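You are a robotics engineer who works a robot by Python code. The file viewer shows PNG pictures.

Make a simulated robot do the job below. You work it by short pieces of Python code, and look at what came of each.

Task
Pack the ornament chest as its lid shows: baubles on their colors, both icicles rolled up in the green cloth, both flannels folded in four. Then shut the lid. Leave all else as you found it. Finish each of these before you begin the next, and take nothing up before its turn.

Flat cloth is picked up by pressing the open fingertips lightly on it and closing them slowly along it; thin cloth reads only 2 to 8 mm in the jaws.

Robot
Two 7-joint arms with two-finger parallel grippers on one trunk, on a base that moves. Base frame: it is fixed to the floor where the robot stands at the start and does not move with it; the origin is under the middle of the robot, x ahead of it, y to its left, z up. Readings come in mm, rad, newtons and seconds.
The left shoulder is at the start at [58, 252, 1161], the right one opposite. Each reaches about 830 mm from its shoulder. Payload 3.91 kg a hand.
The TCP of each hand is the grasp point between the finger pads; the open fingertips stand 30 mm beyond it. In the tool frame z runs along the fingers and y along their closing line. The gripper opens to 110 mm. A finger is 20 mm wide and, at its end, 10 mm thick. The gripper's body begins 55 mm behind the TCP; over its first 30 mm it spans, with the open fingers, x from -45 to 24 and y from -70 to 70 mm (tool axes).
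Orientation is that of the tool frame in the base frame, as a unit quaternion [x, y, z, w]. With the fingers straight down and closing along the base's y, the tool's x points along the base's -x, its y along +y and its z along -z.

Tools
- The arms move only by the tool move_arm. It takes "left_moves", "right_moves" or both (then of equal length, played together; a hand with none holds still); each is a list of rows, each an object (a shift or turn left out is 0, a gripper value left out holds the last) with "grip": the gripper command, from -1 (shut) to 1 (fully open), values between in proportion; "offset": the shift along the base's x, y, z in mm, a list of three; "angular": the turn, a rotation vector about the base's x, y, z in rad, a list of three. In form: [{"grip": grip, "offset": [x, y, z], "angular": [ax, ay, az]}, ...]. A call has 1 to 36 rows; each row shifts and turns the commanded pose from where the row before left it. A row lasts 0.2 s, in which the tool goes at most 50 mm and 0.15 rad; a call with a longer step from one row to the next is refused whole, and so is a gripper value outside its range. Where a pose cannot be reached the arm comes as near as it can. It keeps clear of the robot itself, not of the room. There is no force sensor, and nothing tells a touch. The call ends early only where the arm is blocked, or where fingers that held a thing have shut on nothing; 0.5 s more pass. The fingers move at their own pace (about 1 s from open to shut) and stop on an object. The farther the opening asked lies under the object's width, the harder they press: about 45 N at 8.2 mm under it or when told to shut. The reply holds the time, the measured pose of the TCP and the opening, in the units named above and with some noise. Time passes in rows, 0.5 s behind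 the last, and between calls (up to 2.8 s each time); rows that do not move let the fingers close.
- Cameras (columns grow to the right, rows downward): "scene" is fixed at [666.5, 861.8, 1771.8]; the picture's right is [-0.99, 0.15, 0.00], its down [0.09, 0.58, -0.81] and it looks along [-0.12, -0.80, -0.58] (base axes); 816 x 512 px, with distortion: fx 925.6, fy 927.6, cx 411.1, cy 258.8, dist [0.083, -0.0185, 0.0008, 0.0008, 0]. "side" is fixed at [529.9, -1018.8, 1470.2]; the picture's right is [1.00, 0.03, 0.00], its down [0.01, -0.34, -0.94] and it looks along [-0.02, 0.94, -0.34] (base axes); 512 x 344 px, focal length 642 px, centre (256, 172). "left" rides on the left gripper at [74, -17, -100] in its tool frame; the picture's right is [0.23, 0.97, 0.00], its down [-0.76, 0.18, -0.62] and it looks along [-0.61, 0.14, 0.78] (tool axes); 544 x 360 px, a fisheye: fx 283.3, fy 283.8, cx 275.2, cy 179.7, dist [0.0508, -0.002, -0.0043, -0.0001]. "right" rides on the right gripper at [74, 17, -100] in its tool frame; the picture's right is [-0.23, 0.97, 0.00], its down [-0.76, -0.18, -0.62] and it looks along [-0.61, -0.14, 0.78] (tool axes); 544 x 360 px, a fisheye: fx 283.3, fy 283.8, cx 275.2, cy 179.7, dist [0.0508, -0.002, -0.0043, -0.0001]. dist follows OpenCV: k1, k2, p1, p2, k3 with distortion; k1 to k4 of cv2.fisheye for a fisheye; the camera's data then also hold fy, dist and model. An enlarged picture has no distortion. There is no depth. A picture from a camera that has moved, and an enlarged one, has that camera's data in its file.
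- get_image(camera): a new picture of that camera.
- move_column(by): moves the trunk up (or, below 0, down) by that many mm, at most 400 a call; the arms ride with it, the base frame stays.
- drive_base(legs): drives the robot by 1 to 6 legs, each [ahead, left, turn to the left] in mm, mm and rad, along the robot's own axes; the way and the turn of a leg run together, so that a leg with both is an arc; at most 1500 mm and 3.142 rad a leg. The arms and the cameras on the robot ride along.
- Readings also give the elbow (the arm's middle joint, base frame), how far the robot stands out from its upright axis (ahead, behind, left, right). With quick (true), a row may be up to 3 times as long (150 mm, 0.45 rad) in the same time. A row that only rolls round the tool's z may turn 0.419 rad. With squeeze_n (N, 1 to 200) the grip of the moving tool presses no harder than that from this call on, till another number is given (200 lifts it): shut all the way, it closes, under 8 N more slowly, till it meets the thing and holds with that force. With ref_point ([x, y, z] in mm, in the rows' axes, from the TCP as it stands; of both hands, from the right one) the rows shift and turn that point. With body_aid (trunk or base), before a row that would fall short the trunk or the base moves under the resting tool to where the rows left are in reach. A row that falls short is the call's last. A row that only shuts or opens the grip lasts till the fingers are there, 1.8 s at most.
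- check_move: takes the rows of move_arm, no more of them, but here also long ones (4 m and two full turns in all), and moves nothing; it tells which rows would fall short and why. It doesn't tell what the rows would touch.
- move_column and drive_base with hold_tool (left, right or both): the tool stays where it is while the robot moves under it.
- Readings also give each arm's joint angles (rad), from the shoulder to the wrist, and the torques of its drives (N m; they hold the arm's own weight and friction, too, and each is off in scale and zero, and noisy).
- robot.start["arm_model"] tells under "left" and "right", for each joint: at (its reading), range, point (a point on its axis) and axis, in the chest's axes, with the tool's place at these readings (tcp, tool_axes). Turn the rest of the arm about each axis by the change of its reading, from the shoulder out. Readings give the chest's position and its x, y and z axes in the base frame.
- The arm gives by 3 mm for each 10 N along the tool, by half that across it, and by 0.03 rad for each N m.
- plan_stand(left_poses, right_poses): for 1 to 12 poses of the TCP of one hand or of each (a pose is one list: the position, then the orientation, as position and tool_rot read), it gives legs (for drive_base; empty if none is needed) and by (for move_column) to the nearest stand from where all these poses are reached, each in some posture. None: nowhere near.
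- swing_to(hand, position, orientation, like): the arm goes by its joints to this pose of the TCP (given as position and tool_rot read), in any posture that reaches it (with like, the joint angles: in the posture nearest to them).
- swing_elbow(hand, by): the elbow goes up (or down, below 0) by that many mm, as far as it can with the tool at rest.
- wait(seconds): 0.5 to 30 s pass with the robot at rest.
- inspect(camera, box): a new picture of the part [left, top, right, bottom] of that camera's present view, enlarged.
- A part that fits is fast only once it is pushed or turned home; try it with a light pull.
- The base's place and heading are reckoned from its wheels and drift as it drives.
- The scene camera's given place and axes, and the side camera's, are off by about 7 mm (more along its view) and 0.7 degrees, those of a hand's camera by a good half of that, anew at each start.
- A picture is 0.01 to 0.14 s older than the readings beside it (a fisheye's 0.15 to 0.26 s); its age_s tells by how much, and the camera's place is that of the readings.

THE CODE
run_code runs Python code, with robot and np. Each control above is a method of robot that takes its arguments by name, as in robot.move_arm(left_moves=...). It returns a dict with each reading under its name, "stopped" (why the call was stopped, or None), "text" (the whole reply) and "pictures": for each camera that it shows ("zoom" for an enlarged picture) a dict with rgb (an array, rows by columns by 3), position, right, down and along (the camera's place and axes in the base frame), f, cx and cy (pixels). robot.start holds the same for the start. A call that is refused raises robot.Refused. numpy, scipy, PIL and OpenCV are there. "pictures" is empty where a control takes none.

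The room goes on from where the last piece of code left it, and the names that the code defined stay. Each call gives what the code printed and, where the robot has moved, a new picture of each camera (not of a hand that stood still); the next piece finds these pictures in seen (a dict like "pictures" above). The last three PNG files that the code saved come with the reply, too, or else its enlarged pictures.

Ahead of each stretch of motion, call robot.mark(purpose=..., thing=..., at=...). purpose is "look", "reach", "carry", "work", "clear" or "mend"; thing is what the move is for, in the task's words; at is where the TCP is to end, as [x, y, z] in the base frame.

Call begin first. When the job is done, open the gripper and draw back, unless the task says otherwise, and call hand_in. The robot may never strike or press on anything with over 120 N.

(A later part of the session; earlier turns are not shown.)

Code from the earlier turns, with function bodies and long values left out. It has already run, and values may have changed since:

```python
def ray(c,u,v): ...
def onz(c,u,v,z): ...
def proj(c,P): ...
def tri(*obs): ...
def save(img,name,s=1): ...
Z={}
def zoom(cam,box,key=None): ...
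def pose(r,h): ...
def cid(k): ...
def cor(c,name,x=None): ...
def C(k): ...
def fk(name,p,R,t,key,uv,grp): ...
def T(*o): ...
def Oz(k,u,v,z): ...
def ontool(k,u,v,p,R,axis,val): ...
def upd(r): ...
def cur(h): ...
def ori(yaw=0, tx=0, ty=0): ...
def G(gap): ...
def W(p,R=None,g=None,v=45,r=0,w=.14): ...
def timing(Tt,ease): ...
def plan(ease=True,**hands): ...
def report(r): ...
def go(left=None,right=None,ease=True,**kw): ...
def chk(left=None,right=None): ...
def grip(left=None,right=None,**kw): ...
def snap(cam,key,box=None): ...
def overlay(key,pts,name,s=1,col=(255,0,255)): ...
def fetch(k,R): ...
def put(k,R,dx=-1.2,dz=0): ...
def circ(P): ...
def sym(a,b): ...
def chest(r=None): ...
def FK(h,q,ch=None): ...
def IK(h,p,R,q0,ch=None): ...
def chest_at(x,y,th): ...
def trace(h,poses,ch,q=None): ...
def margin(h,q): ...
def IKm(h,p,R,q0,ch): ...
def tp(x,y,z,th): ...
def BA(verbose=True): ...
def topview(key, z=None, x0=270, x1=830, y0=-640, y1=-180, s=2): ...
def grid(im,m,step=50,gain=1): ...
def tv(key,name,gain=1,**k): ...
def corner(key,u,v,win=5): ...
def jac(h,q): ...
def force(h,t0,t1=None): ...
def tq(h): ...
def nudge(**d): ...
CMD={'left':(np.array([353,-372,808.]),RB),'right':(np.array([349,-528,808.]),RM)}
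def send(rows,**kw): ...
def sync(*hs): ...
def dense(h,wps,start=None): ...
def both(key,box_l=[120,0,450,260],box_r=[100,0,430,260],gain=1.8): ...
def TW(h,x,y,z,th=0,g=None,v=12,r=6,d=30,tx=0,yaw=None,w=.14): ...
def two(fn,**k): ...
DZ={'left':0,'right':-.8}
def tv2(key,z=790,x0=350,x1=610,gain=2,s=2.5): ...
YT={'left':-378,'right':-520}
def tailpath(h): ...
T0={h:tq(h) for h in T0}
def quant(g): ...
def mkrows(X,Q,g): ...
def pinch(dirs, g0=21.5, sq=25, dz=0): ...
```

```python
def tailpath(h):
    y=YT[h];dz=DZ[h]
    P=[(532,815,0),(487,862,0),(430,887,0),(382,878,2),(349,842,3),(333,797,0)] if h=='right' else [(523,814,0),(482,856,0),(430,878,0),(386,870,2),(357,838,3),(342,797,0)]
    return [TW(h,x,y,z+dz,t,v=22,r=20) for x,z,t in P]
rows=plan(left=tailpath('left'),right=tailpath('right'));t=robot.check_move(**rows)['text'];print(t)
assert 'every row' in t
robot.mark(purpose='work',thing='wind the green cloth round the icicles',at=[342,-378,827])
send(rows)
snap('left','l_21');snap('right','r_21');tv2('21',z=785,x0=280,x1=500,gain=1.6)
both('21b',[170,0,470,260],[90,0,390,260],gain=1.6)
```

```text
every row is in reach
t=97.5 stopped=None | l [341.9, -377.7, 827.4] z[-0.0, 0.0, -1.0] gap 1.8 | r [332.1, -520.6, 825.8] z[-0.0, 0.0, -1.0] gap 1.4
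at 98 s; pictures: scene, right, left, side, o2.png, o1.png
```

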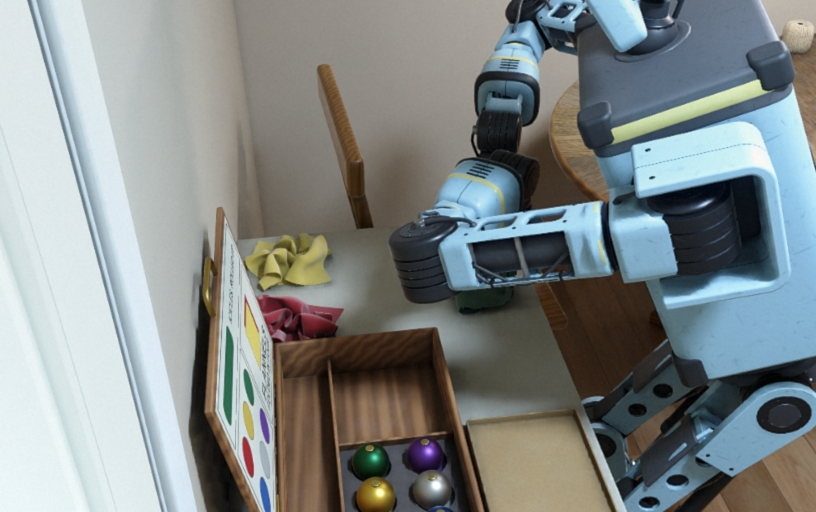

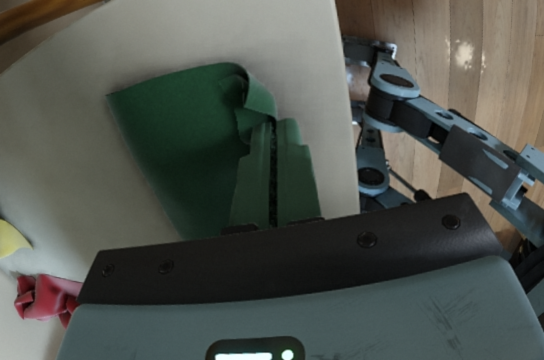

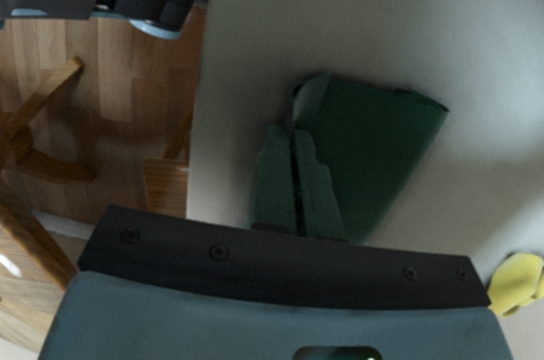

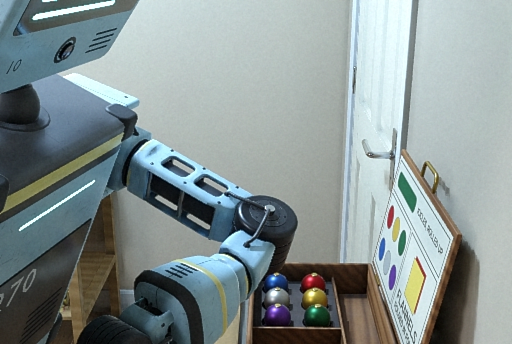

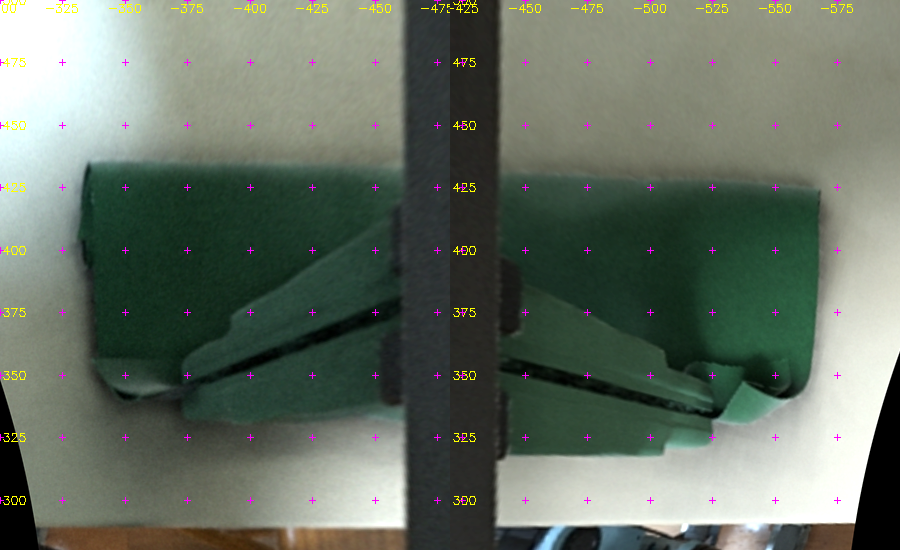

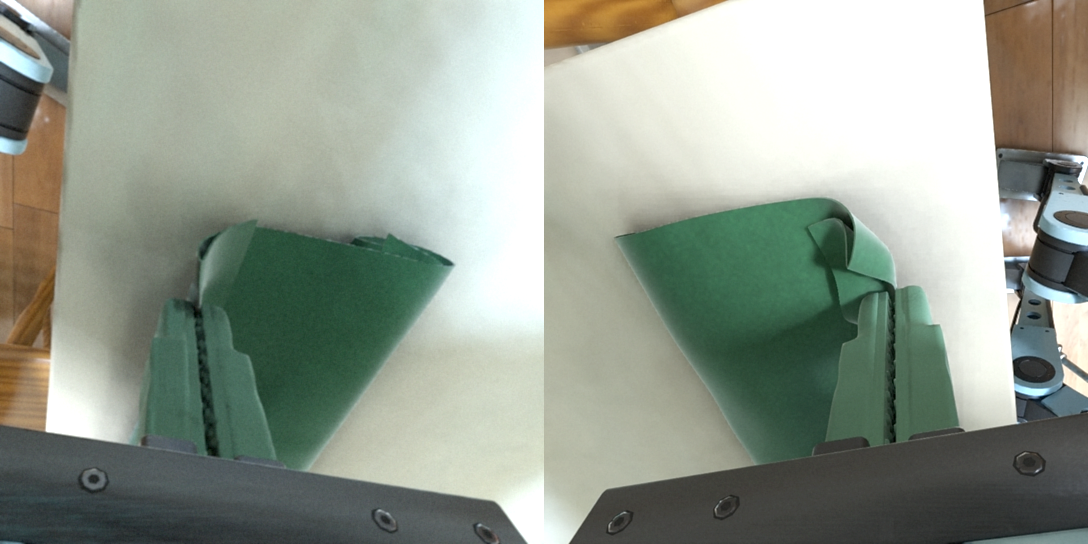

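```python
robot.mark(purpose='clear',thing='edge of the green cloth',at=[410,-388,850])
XR={'left':342,'right':333}
two(lambda h:[TW(h,XR[h]-1,YT[h],790,0,0,v=8)],ease=False)
grip(left=20,right=20)
YR={'left':-390,'right':-511};XC={'left':411,'right':406}
robot.mark(purpose='reach',thing='rolled green cloth',at=[410,-390,813])
two(lambda h:[TW(h,XR[h]-14,YT[h],796,0,20,v=10,r=8),TW(h,XR[h]-8,YT[h],826,2,20,v=20,r=15),TW(h,XC[h],YR[h],830,0,58,v=35,r=12),TW(h,XC[h],YR[h],812,0,58,v=20)])
snap('left','l_22');snap('right','r_22');tv2('22',z=790,x0=280,x1=500,gain=1.8)
snap('scene','sc_22',[440,265,540,330]);save(np.clip(Z['sc_22']['rgb']*1.7,0,255),'o3.png')
```

```text
t=98.1 stopped=None | l [341.4, -377.4, 820.1] z[0.0, 0.0, -1.0] gap 1.8 | r [331.7, -520.5, 820.0] z[-0.0, 0.0, -1.0] gap 1.4
t=98.7 stopped=None | l [341.5, -377.5, 820.0] z[0.0, 0.0, -1.0] gap 19.8 | r [331.7, -520.4, 820.0] z[-0.0, 0.0, -1.0] gap 20.5
t=100.5 stopped=None | l [411.8, -389.7, 841.9] z[-0.0, 0.0, -1.0] gap 58.0 | r [405.7, -511.5, 841.4] z[-0.0, -0.0, -1.0] gap 57.6
at 101 s; pictures: scene, right, left, side, o2.png, o3.png
```

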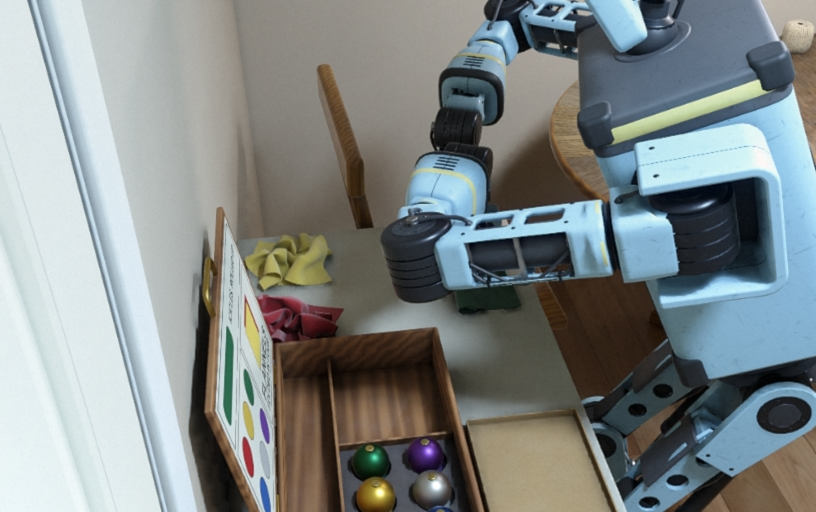

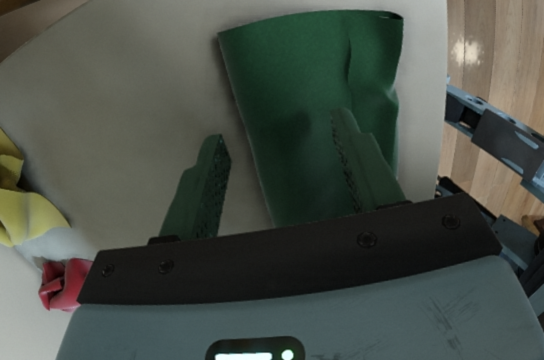

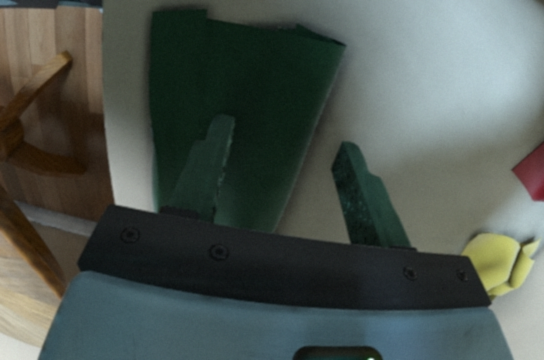

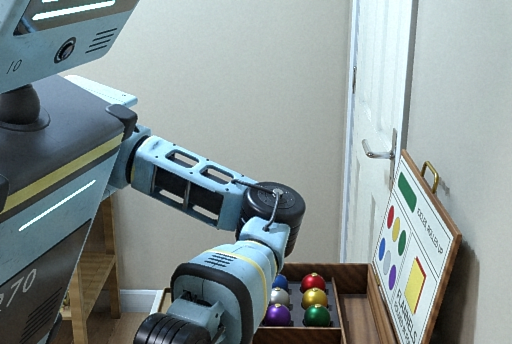

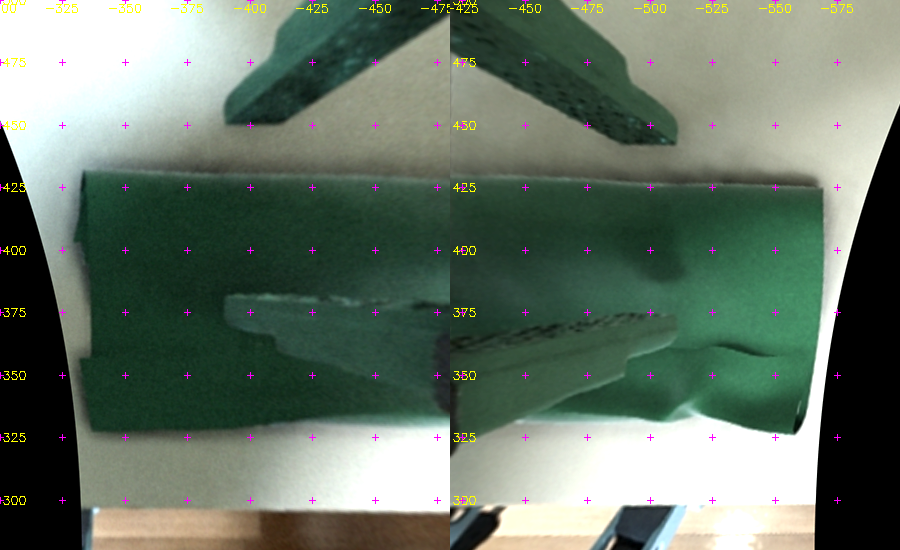

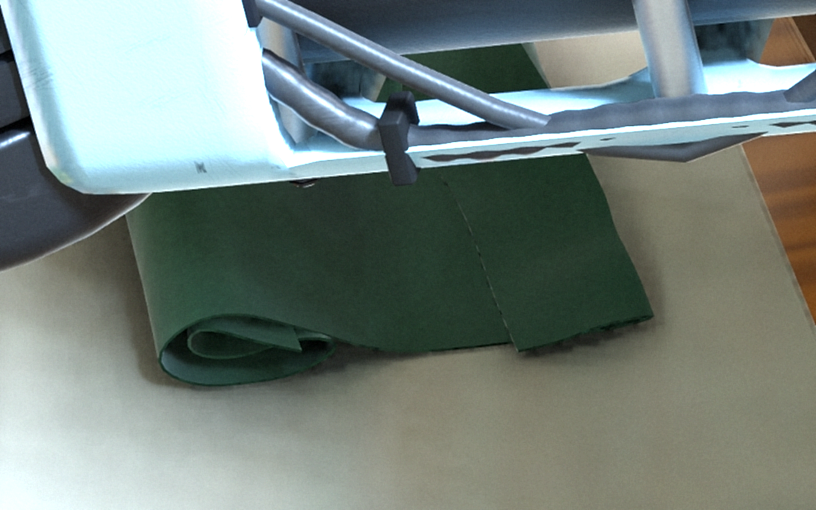

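```python
sync()
two(lambda h:[TW(h,XC[h]-1,YR[h],783.6+DZ[h],0,58,v=15)])
send({h+'_moves':[dict(offset=[0,0,.02],grip=G(g)) for g in(48,40,33)]+[dict(grip=-1)] for h in YR},squeeze_n=9)
both('23',[150,0,450,260],[100,0,400,260],gain=1.8)
snap('scene','sc_23',[440,265,540,330]);save(np.clip(Z['sc_23']['rgb']*1.7,0,255),'o3.png')
```

```text
t=101.4 stopped=None | l [409.2, -389.5, 813.6] z[0.01, 0.0, -1.0] gap 58.0 | r [405.7, -511.4, 812.9] z[-0.0, -0.0, -1.0] gap 57.6
t=104.9 stopped=None | l [409.2, -389.8, 813.9] z[0.0, 0.0, -1.0] gap 18.4 | r [405.3, -511.2, 813.1] z[-0.0, -0.0, -1.0] gap 18.4
at 105 s; pictures: scene, right, left, side, o1.png, o3.png
```

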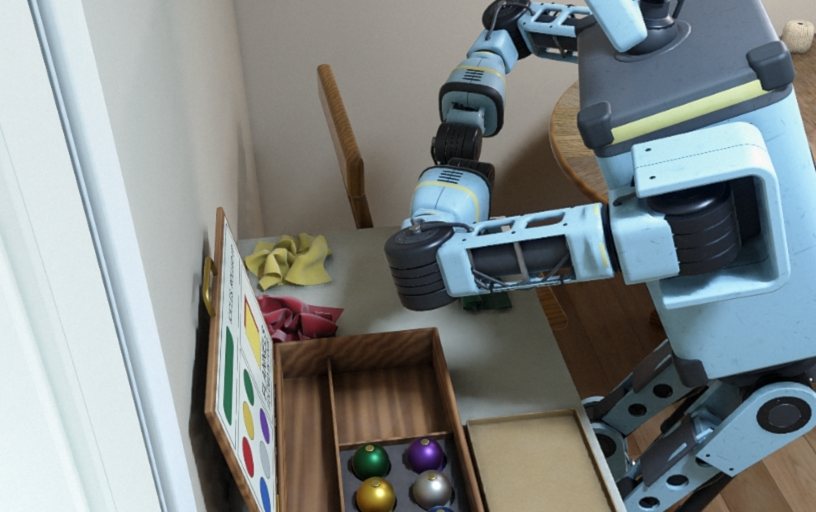

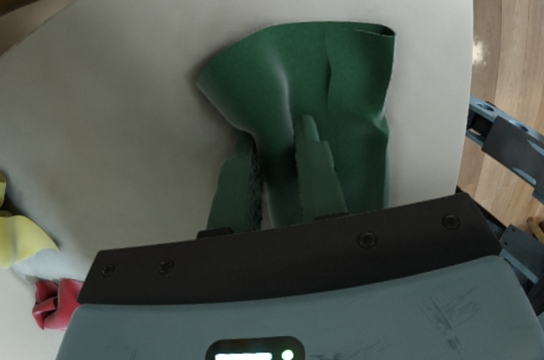

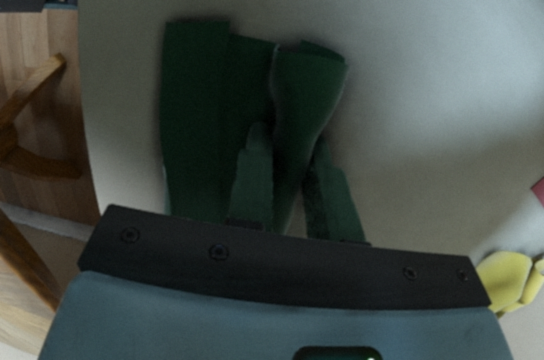

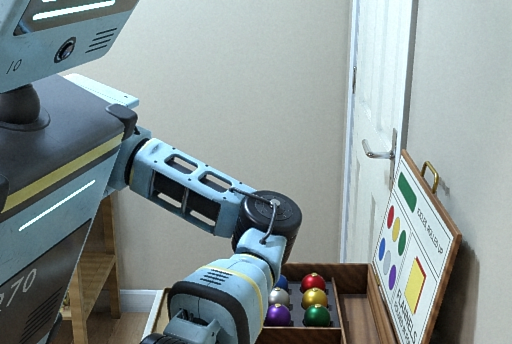

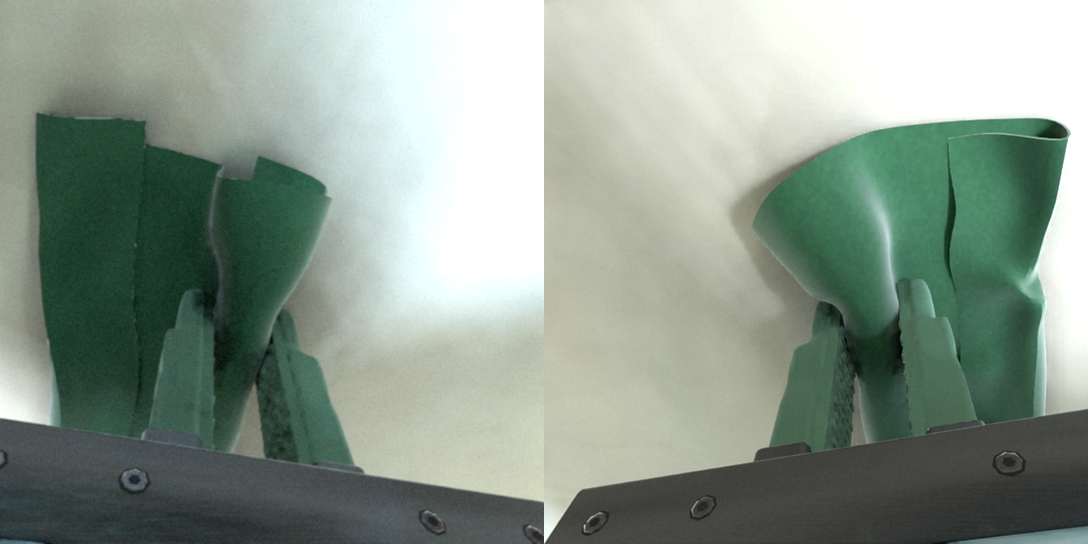

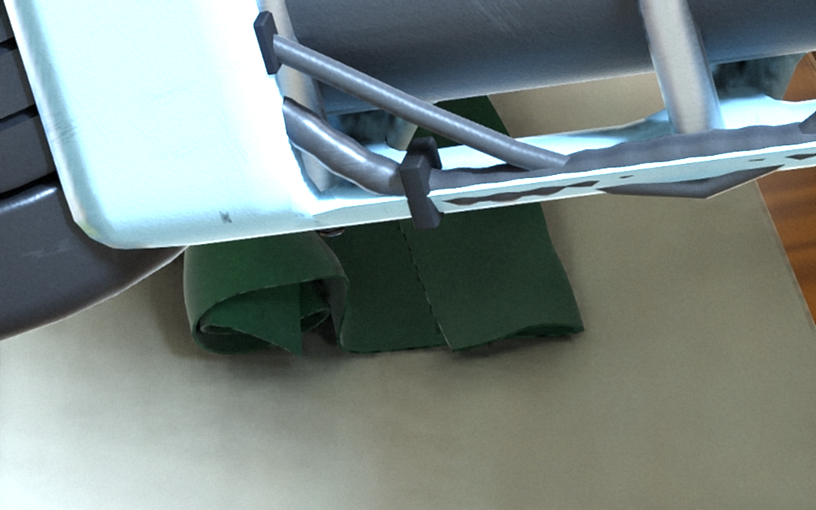

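```python
robot.mark(purpose='work',thing='roll the green cloth up round the icicles',at=[470,-390,820])
XD={'left':2,'right':-2}
two(lambda h:[TW(h,XC[h],YR[h],815+DZ[h],0,0,v=14,r=15),TW(h,450+XD[h],YR[h],872+DZ[h],0,0,v=28,r=25),TW(h,535+XD[h],YR[h],884+DZ[h],0,0,v=32)])
snap('scene','sc_24',[360,190,480,330]);save(np.clip(Z['sc_24']['rgb']*1.5,0,255),'o3.png')
both('24',[150,0,450,260],[100,0,400,260],gain=1.5)
```

```text
t=107.1 stopped=None | l [537.4, -389.5, 914.1] z[0.0, -0.0, -1.0] gap 18.4 | r [534.1, -510.8, 913.5] z[-0.0, -0.0, -1.0] gap 18.4
at 108 s; pictures: scene, right, left, side, o3.png, o1.png
```

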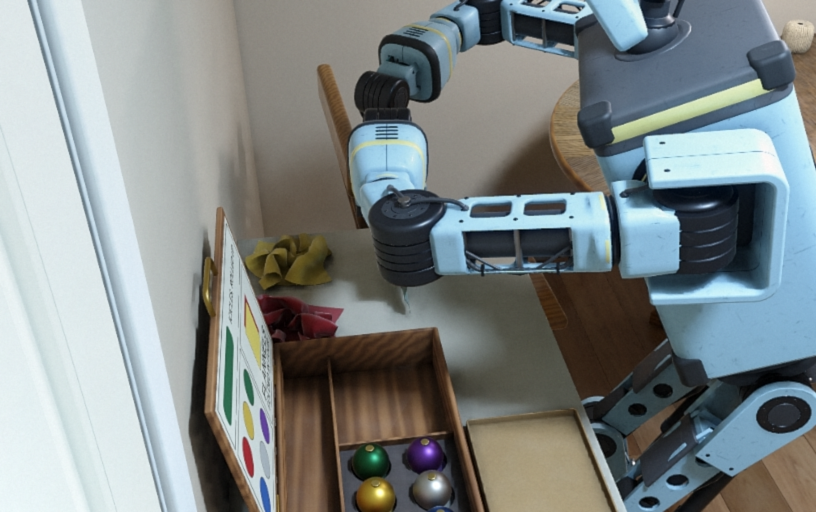

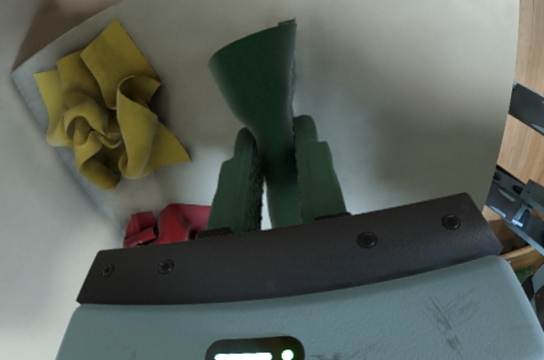

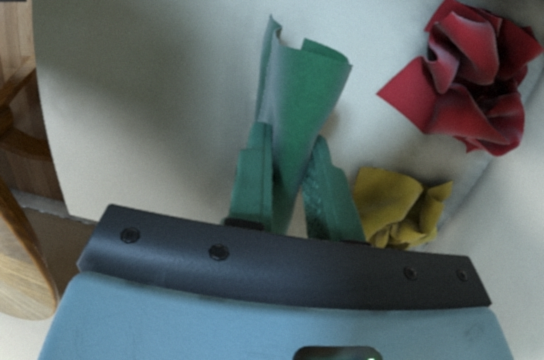

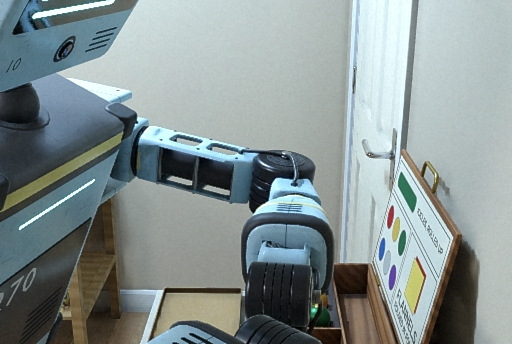

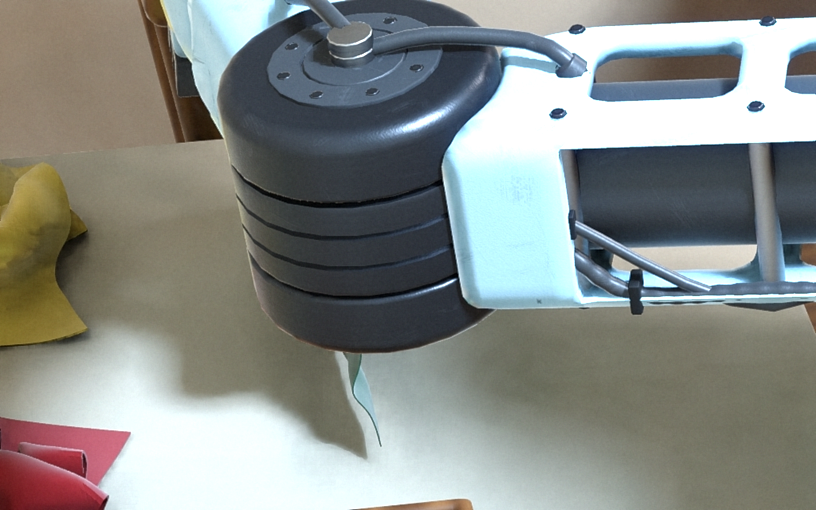

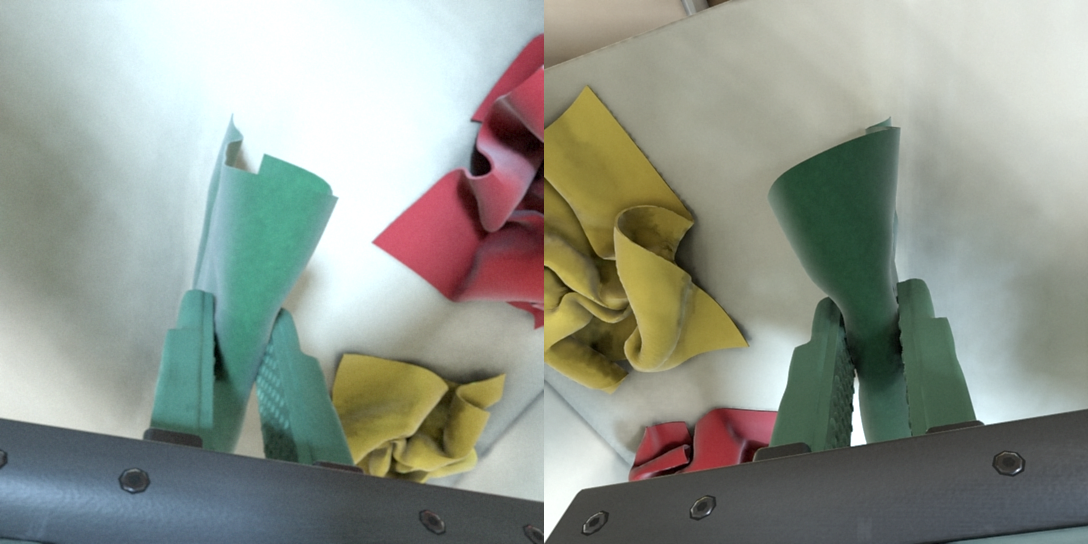

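```python
two(lambda h:[TW(h,x+XD[h],YR[h],z+DZ[h],0,0,v=16,r=12) for x,z in[(529,870),(505,838),(470,805),(444,792),(438,785)]])
snap('scene','sc_25',[390,260,490,335]);save(np.clip(Z['sc_25']['rgb']*1.6,0,255),'o3.png')
both('25',[150,0,500,260],[50,0,400,260],gain=1.5)
```

```text
t=111.4 stopped=None | l [439.5, -389.8, 815.2] z[0.0, -0.01, -1.0] gap 18.4 | r [436.6, -510.4, 814.4] z[-0.0, -0.0, -1.0] gap 18.4
at 112 s; pictures: scene, right, left, side, o3.png, o1.png
```

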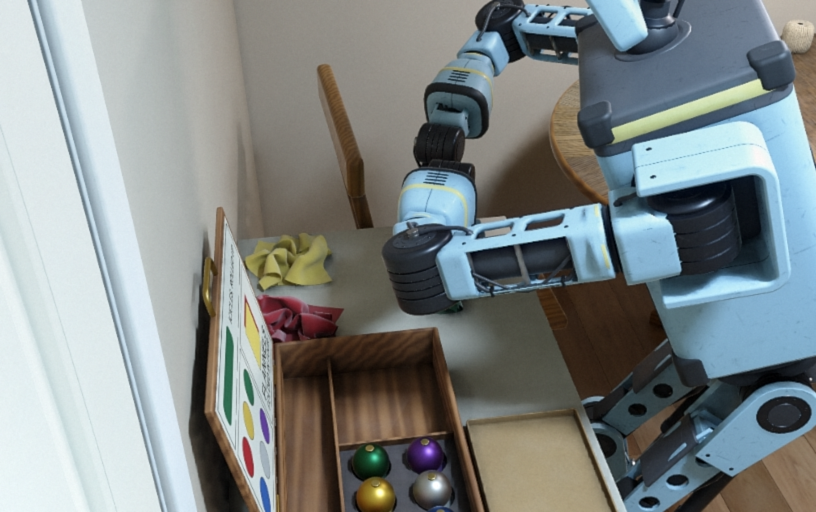

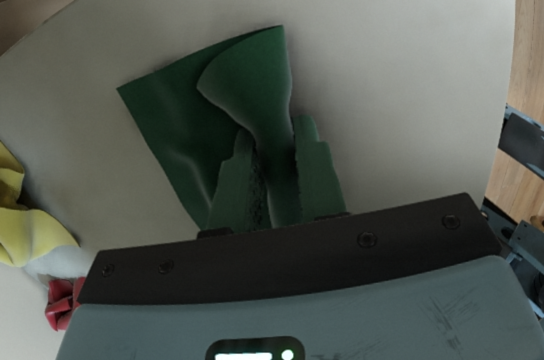

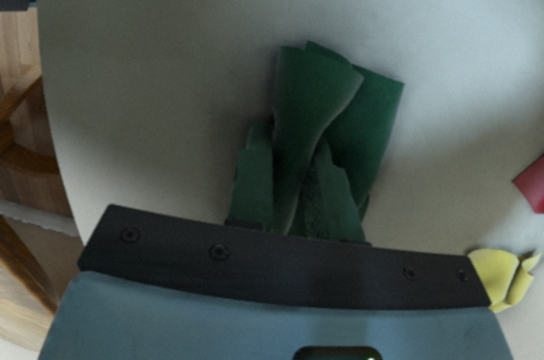

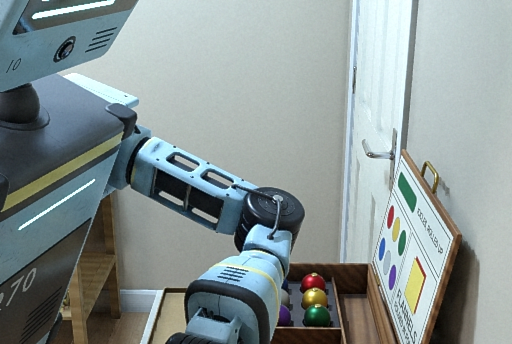

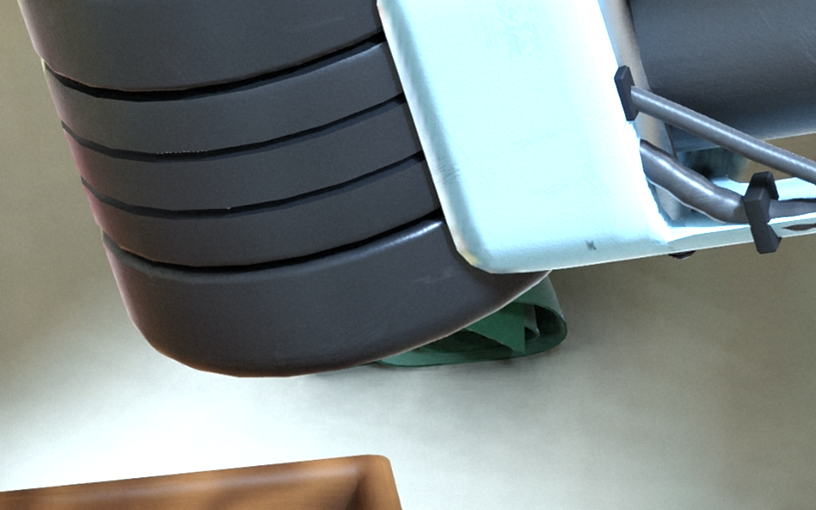

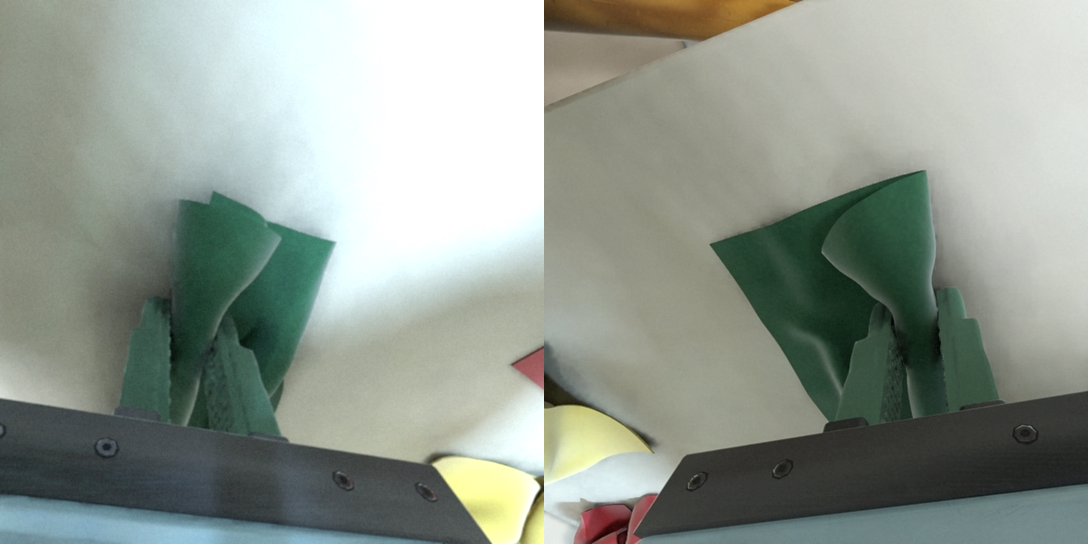

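```python
snap('left','l_25w');snap('right','r_25w');tv2('25w',z=781,x0=390,x1=560,gain=1.8)
both('25b',[300,40,440,240],[90,40,260,240],gain=2)
```

```text
at 115 s; pictures: o2.png, o1.png
```

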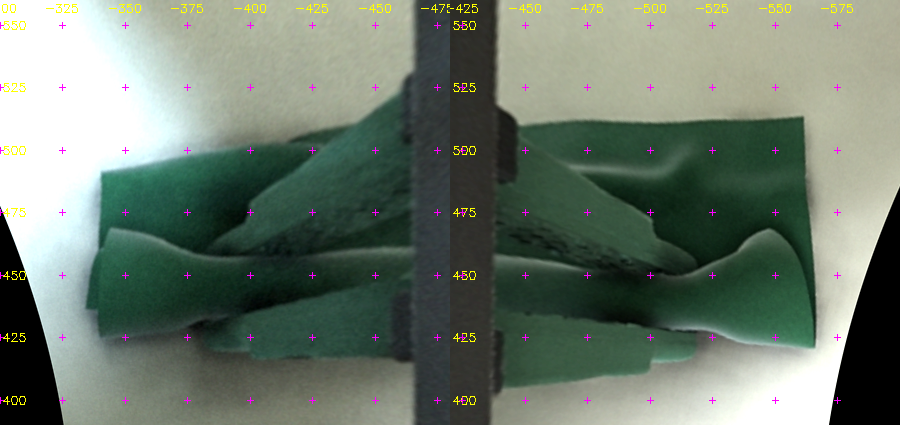

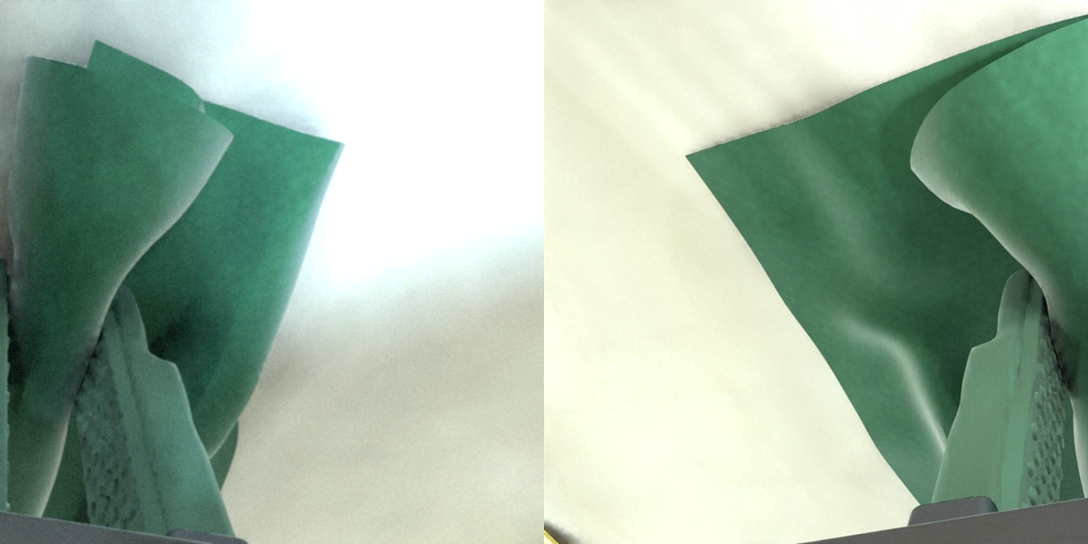

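```python
two(lambda h:[TW(h,420+XD[h],YR[h],788+DZ[h],0,0,v=12,r=5),TW(h,396+XD[h],YR[h],785.5+DZ[h],0,0,v=12)])
snap('left','l_26');snap('right','r_26');tv2('26',z=781,x0=350,x1=520,gain=1.8)
snap('scene','sc_26',[410,260,510,335]);save(np.clip(Z['sc_26']['rgb']*1.6,0,255),'o3.png')
```

```text
t=117.2 stopped=None | l [397.9, -389.6, 815.6] z[0.0, -0.01, -1.0] gap 18.4 | r [394.6, -510.7, 815.0] z[-0.0, -0.0, -1.0] gap 18.4
at 118 s; pictures: scene, right, left, side, o2.png, o3.png
```

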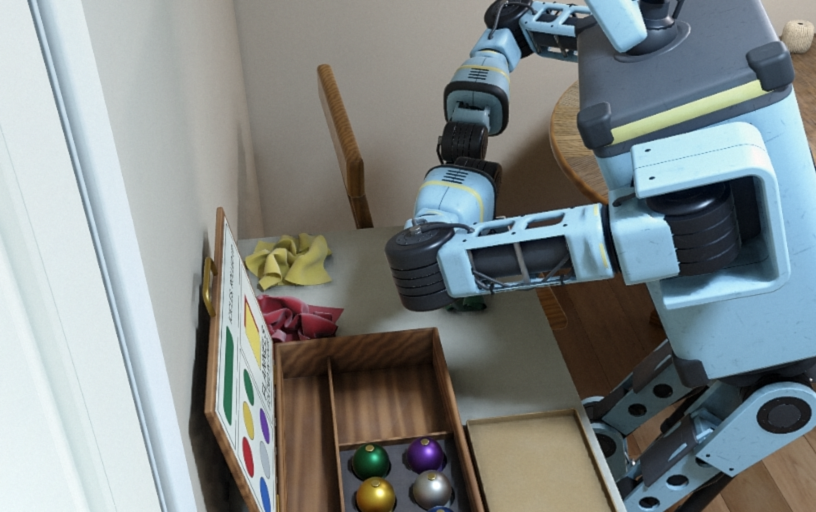

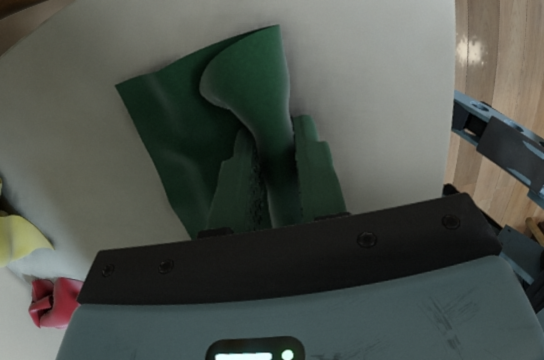

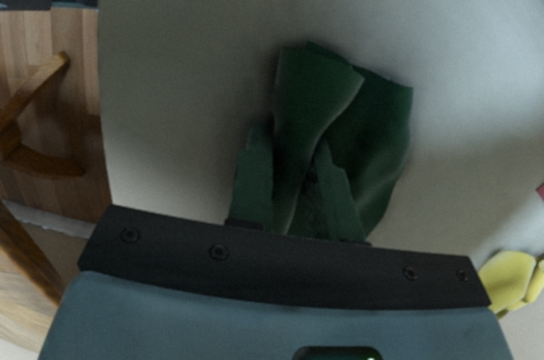

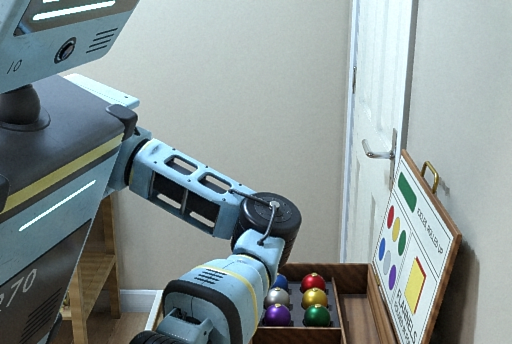

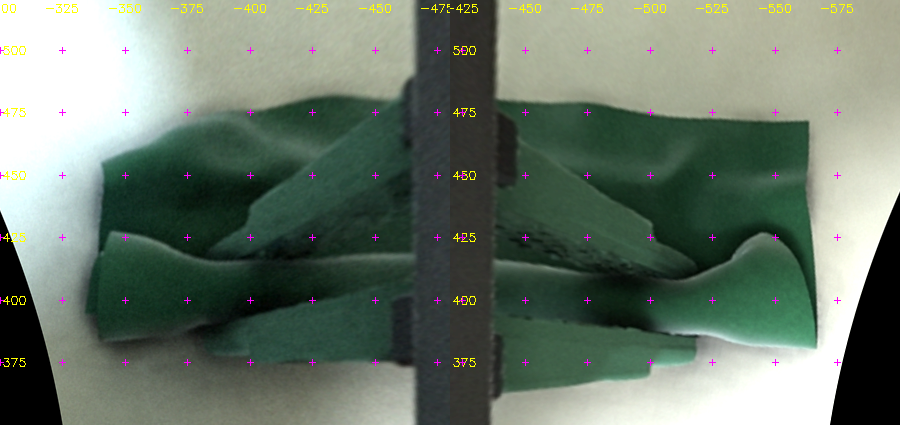

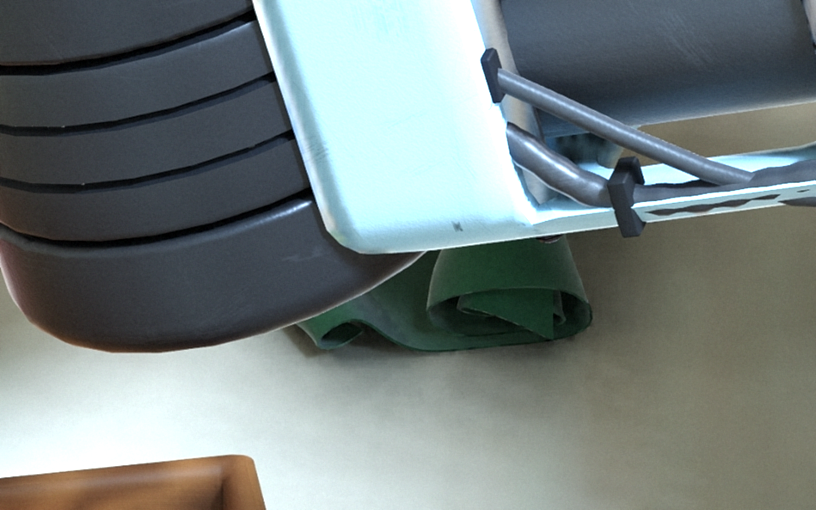

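```python
robot.mark(purpose='clear',thing='rolled green cloth',at=[458,-395,830])
send({h+'_moves':[dict(offset=[0,0,-.8],grip=G(24)),dict(offset=[0,0,.01],grip=G(30)),dict(offset=[0,0,.01],grip=G(36))] for h in YR})
YF={'left':-395,'right':-510};XF={'left':457,'right':456}
robot.mark(purpose='reach',thing='last flap of the green cloth',at=[457,-395,810])
two(lambda h:[TW(h,396+XD[h],YR[h],830,0,36,v=20,r=12),TW(h,XF[h],YF[h],828,0,29,v=30,r=15),TW(h,XF[h],YF[h],794,0,29,v=20)])
T0={h:tq(h) for h in T0}
snap('left','l_27');snap('right','r_27');tv2('27',z=783,x0=350,x1=520,gain=1.8)
both('27b',[120,0,420,240],[140,0,440,240],gain=1.7)
```

```text
t=127.9 stopped=None | l [397.9, -389.8, 814.5] z[0.0, 0.0, -1.0] gap 36.4 | r [394.6, -510.8, 813.9] z[-0.0, -0.0, -1.0] gap 36.4
t=129.7 stopped=None | l [456.8, -395.4, 823.2] z[0.0, 0.0, -1.0] gap 30.2 | r [457.0, -509.5, 823.5] z[-0.0, -0.0, -1.0] gap 30.2
at 130 s; pictures: scene, right, left, side, o2.png, o1.png
```

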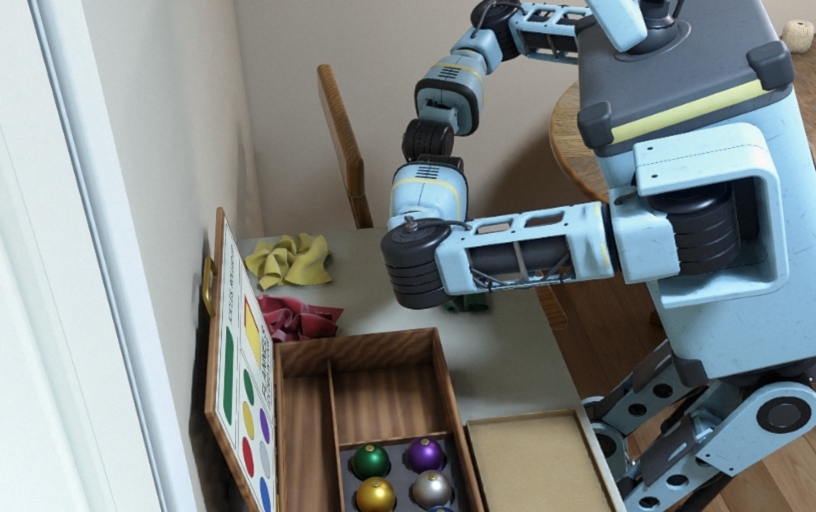

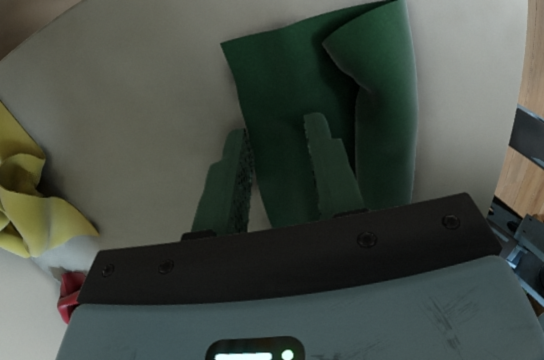

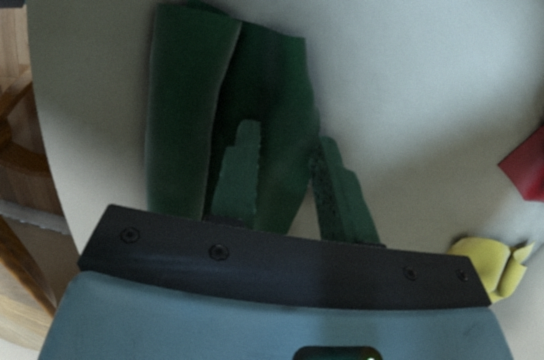

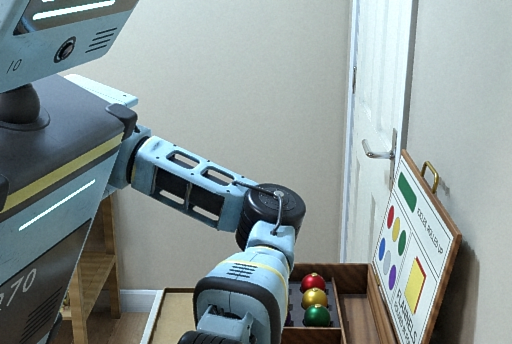

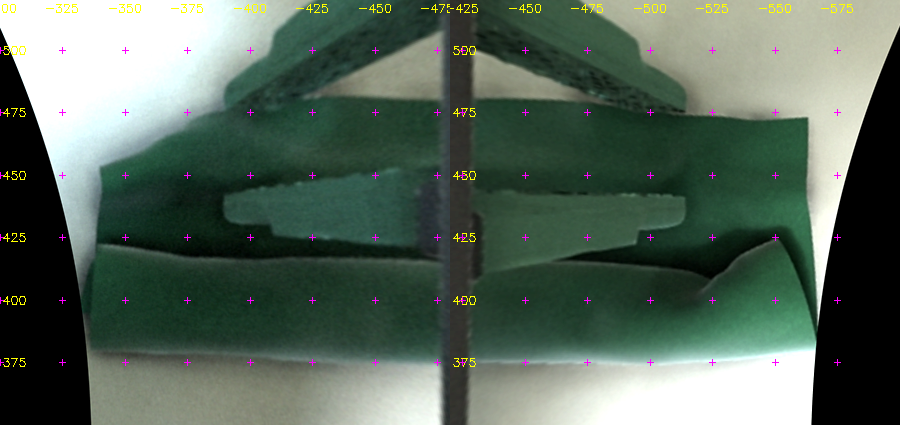

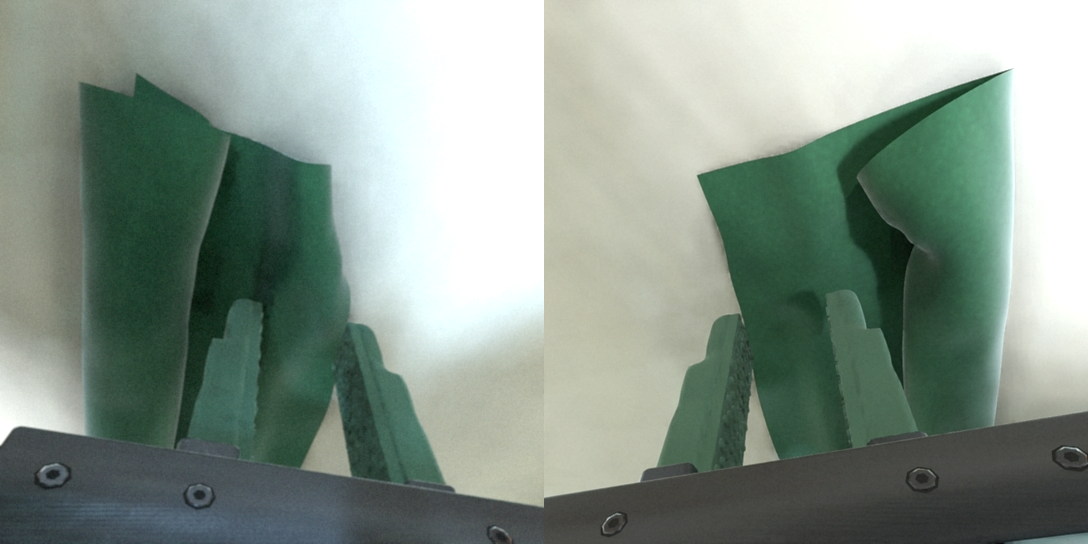

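```python
robot.mark(purpose='work',thing='pinch the last flap of the green cloth',at=[442,-395,811])
two(lambda h:[TW(h,XF[h]-1,YF[h],783+DZ[h],-.4,29,v=10,r=0),TW(h,XF[h]-1,YF[h],777+DZ[h],-.4,29,v=4)],ease=False)
print([force(h,T0[h]) for h in T0])
pinch({'left':[-1,0,0],'right':[-1,0,0]},g0=30,sq=30,dz=.5)
both('28',[150,0,420,240],[140,0,410,240],gain=1.7)
```

```text
t=131.7 stopped=None | l [454.9, -395.5, 811.2] z[0.01, -0.01, -1.0] gap 27.0 | r [454.7, -509.7, 810.3] z[0.0, 0.0, -1.0] gap 27.4
[array([-0.4,  0.2,  9.4]), array([-1.6, -1. ,  9.8])]
t=133.7 stopped=None | l [443.0, -395.5, 811.3] z[0.01, -0.0, -1.0] gap 1.8 | r [443.1, -509.3, 810.1] z[0.01, 0.0, -1.0] gap 1.8
at 134 s; pictures: scene, right, left, side, o1.png
```

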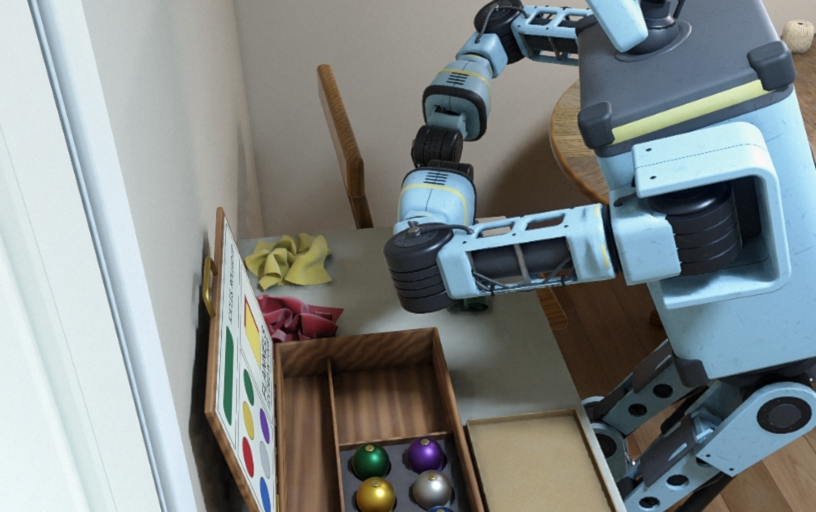

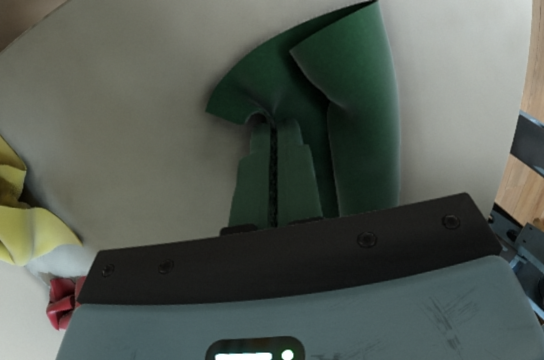

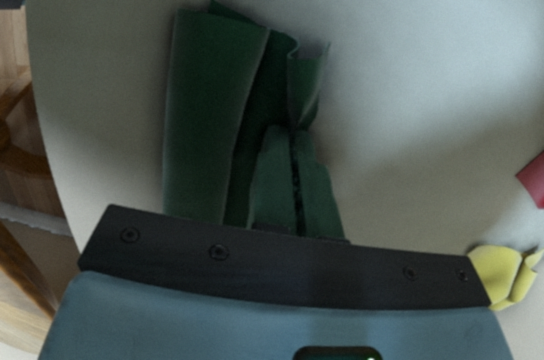

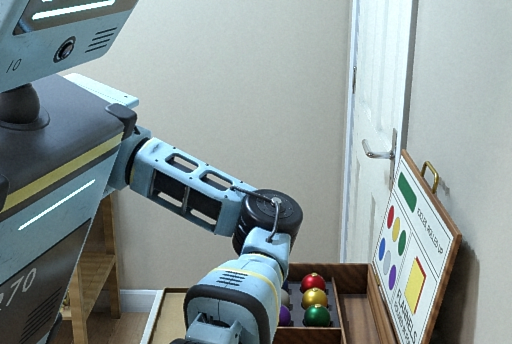

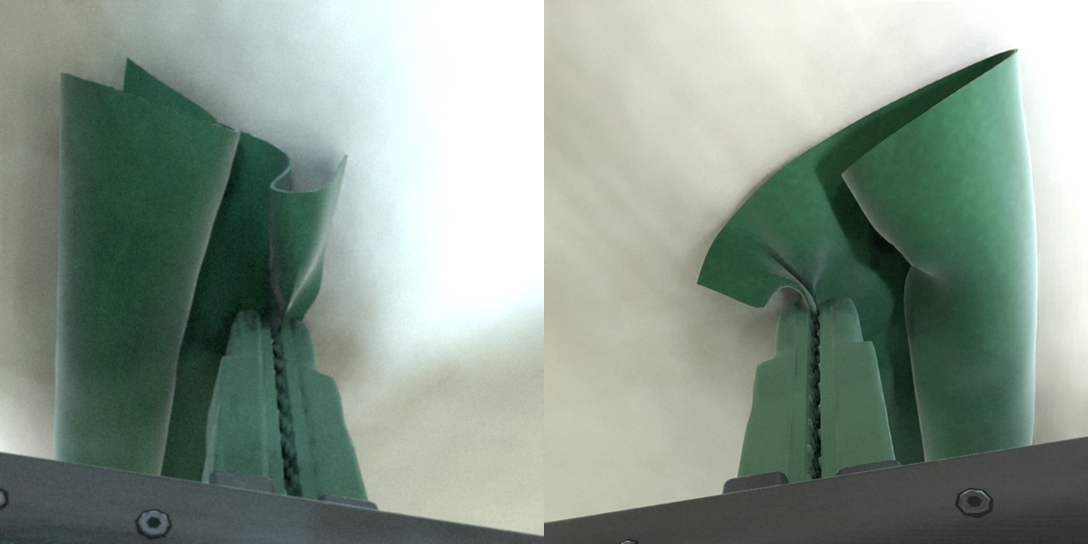

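```python
robot.mark(purpose='work',thing='turn the last flap over the roll',at=[380,-395,841])
P=[(442,798,0),(434,814,-3),(418,819,-7),(400,816,-11),(386,812,-14)]
rows=plan(**{h:[TW(h,x,YF[h],z+DZ[h],t,0,v=11,r=6) for x,z,t in P] for h in YF});t=robot.check_move(**rows)['text'];print(t)
assert 'every row' in t
send(rows)
both('29',[150,0,420,240],[140,0,410,240],gain=1.7)
snap('scene','sc_29',[430,265,530,335]);save(np.clip(Z['sc_29']['rgb']*1.6,0,255),'o3.png')
```

```text
every row is in reach
t=136.2 stopped=None | l [378.4, -394.9, 840.6] z[0.25, -0.0, -0.97] gap 1.8 | r [379.7, -509.7, 840.5] z[0.24, -0.0, -0.97] gap 1.8
at 136 s; pictures: scene, right, left, side, o1.png, o3.png
```

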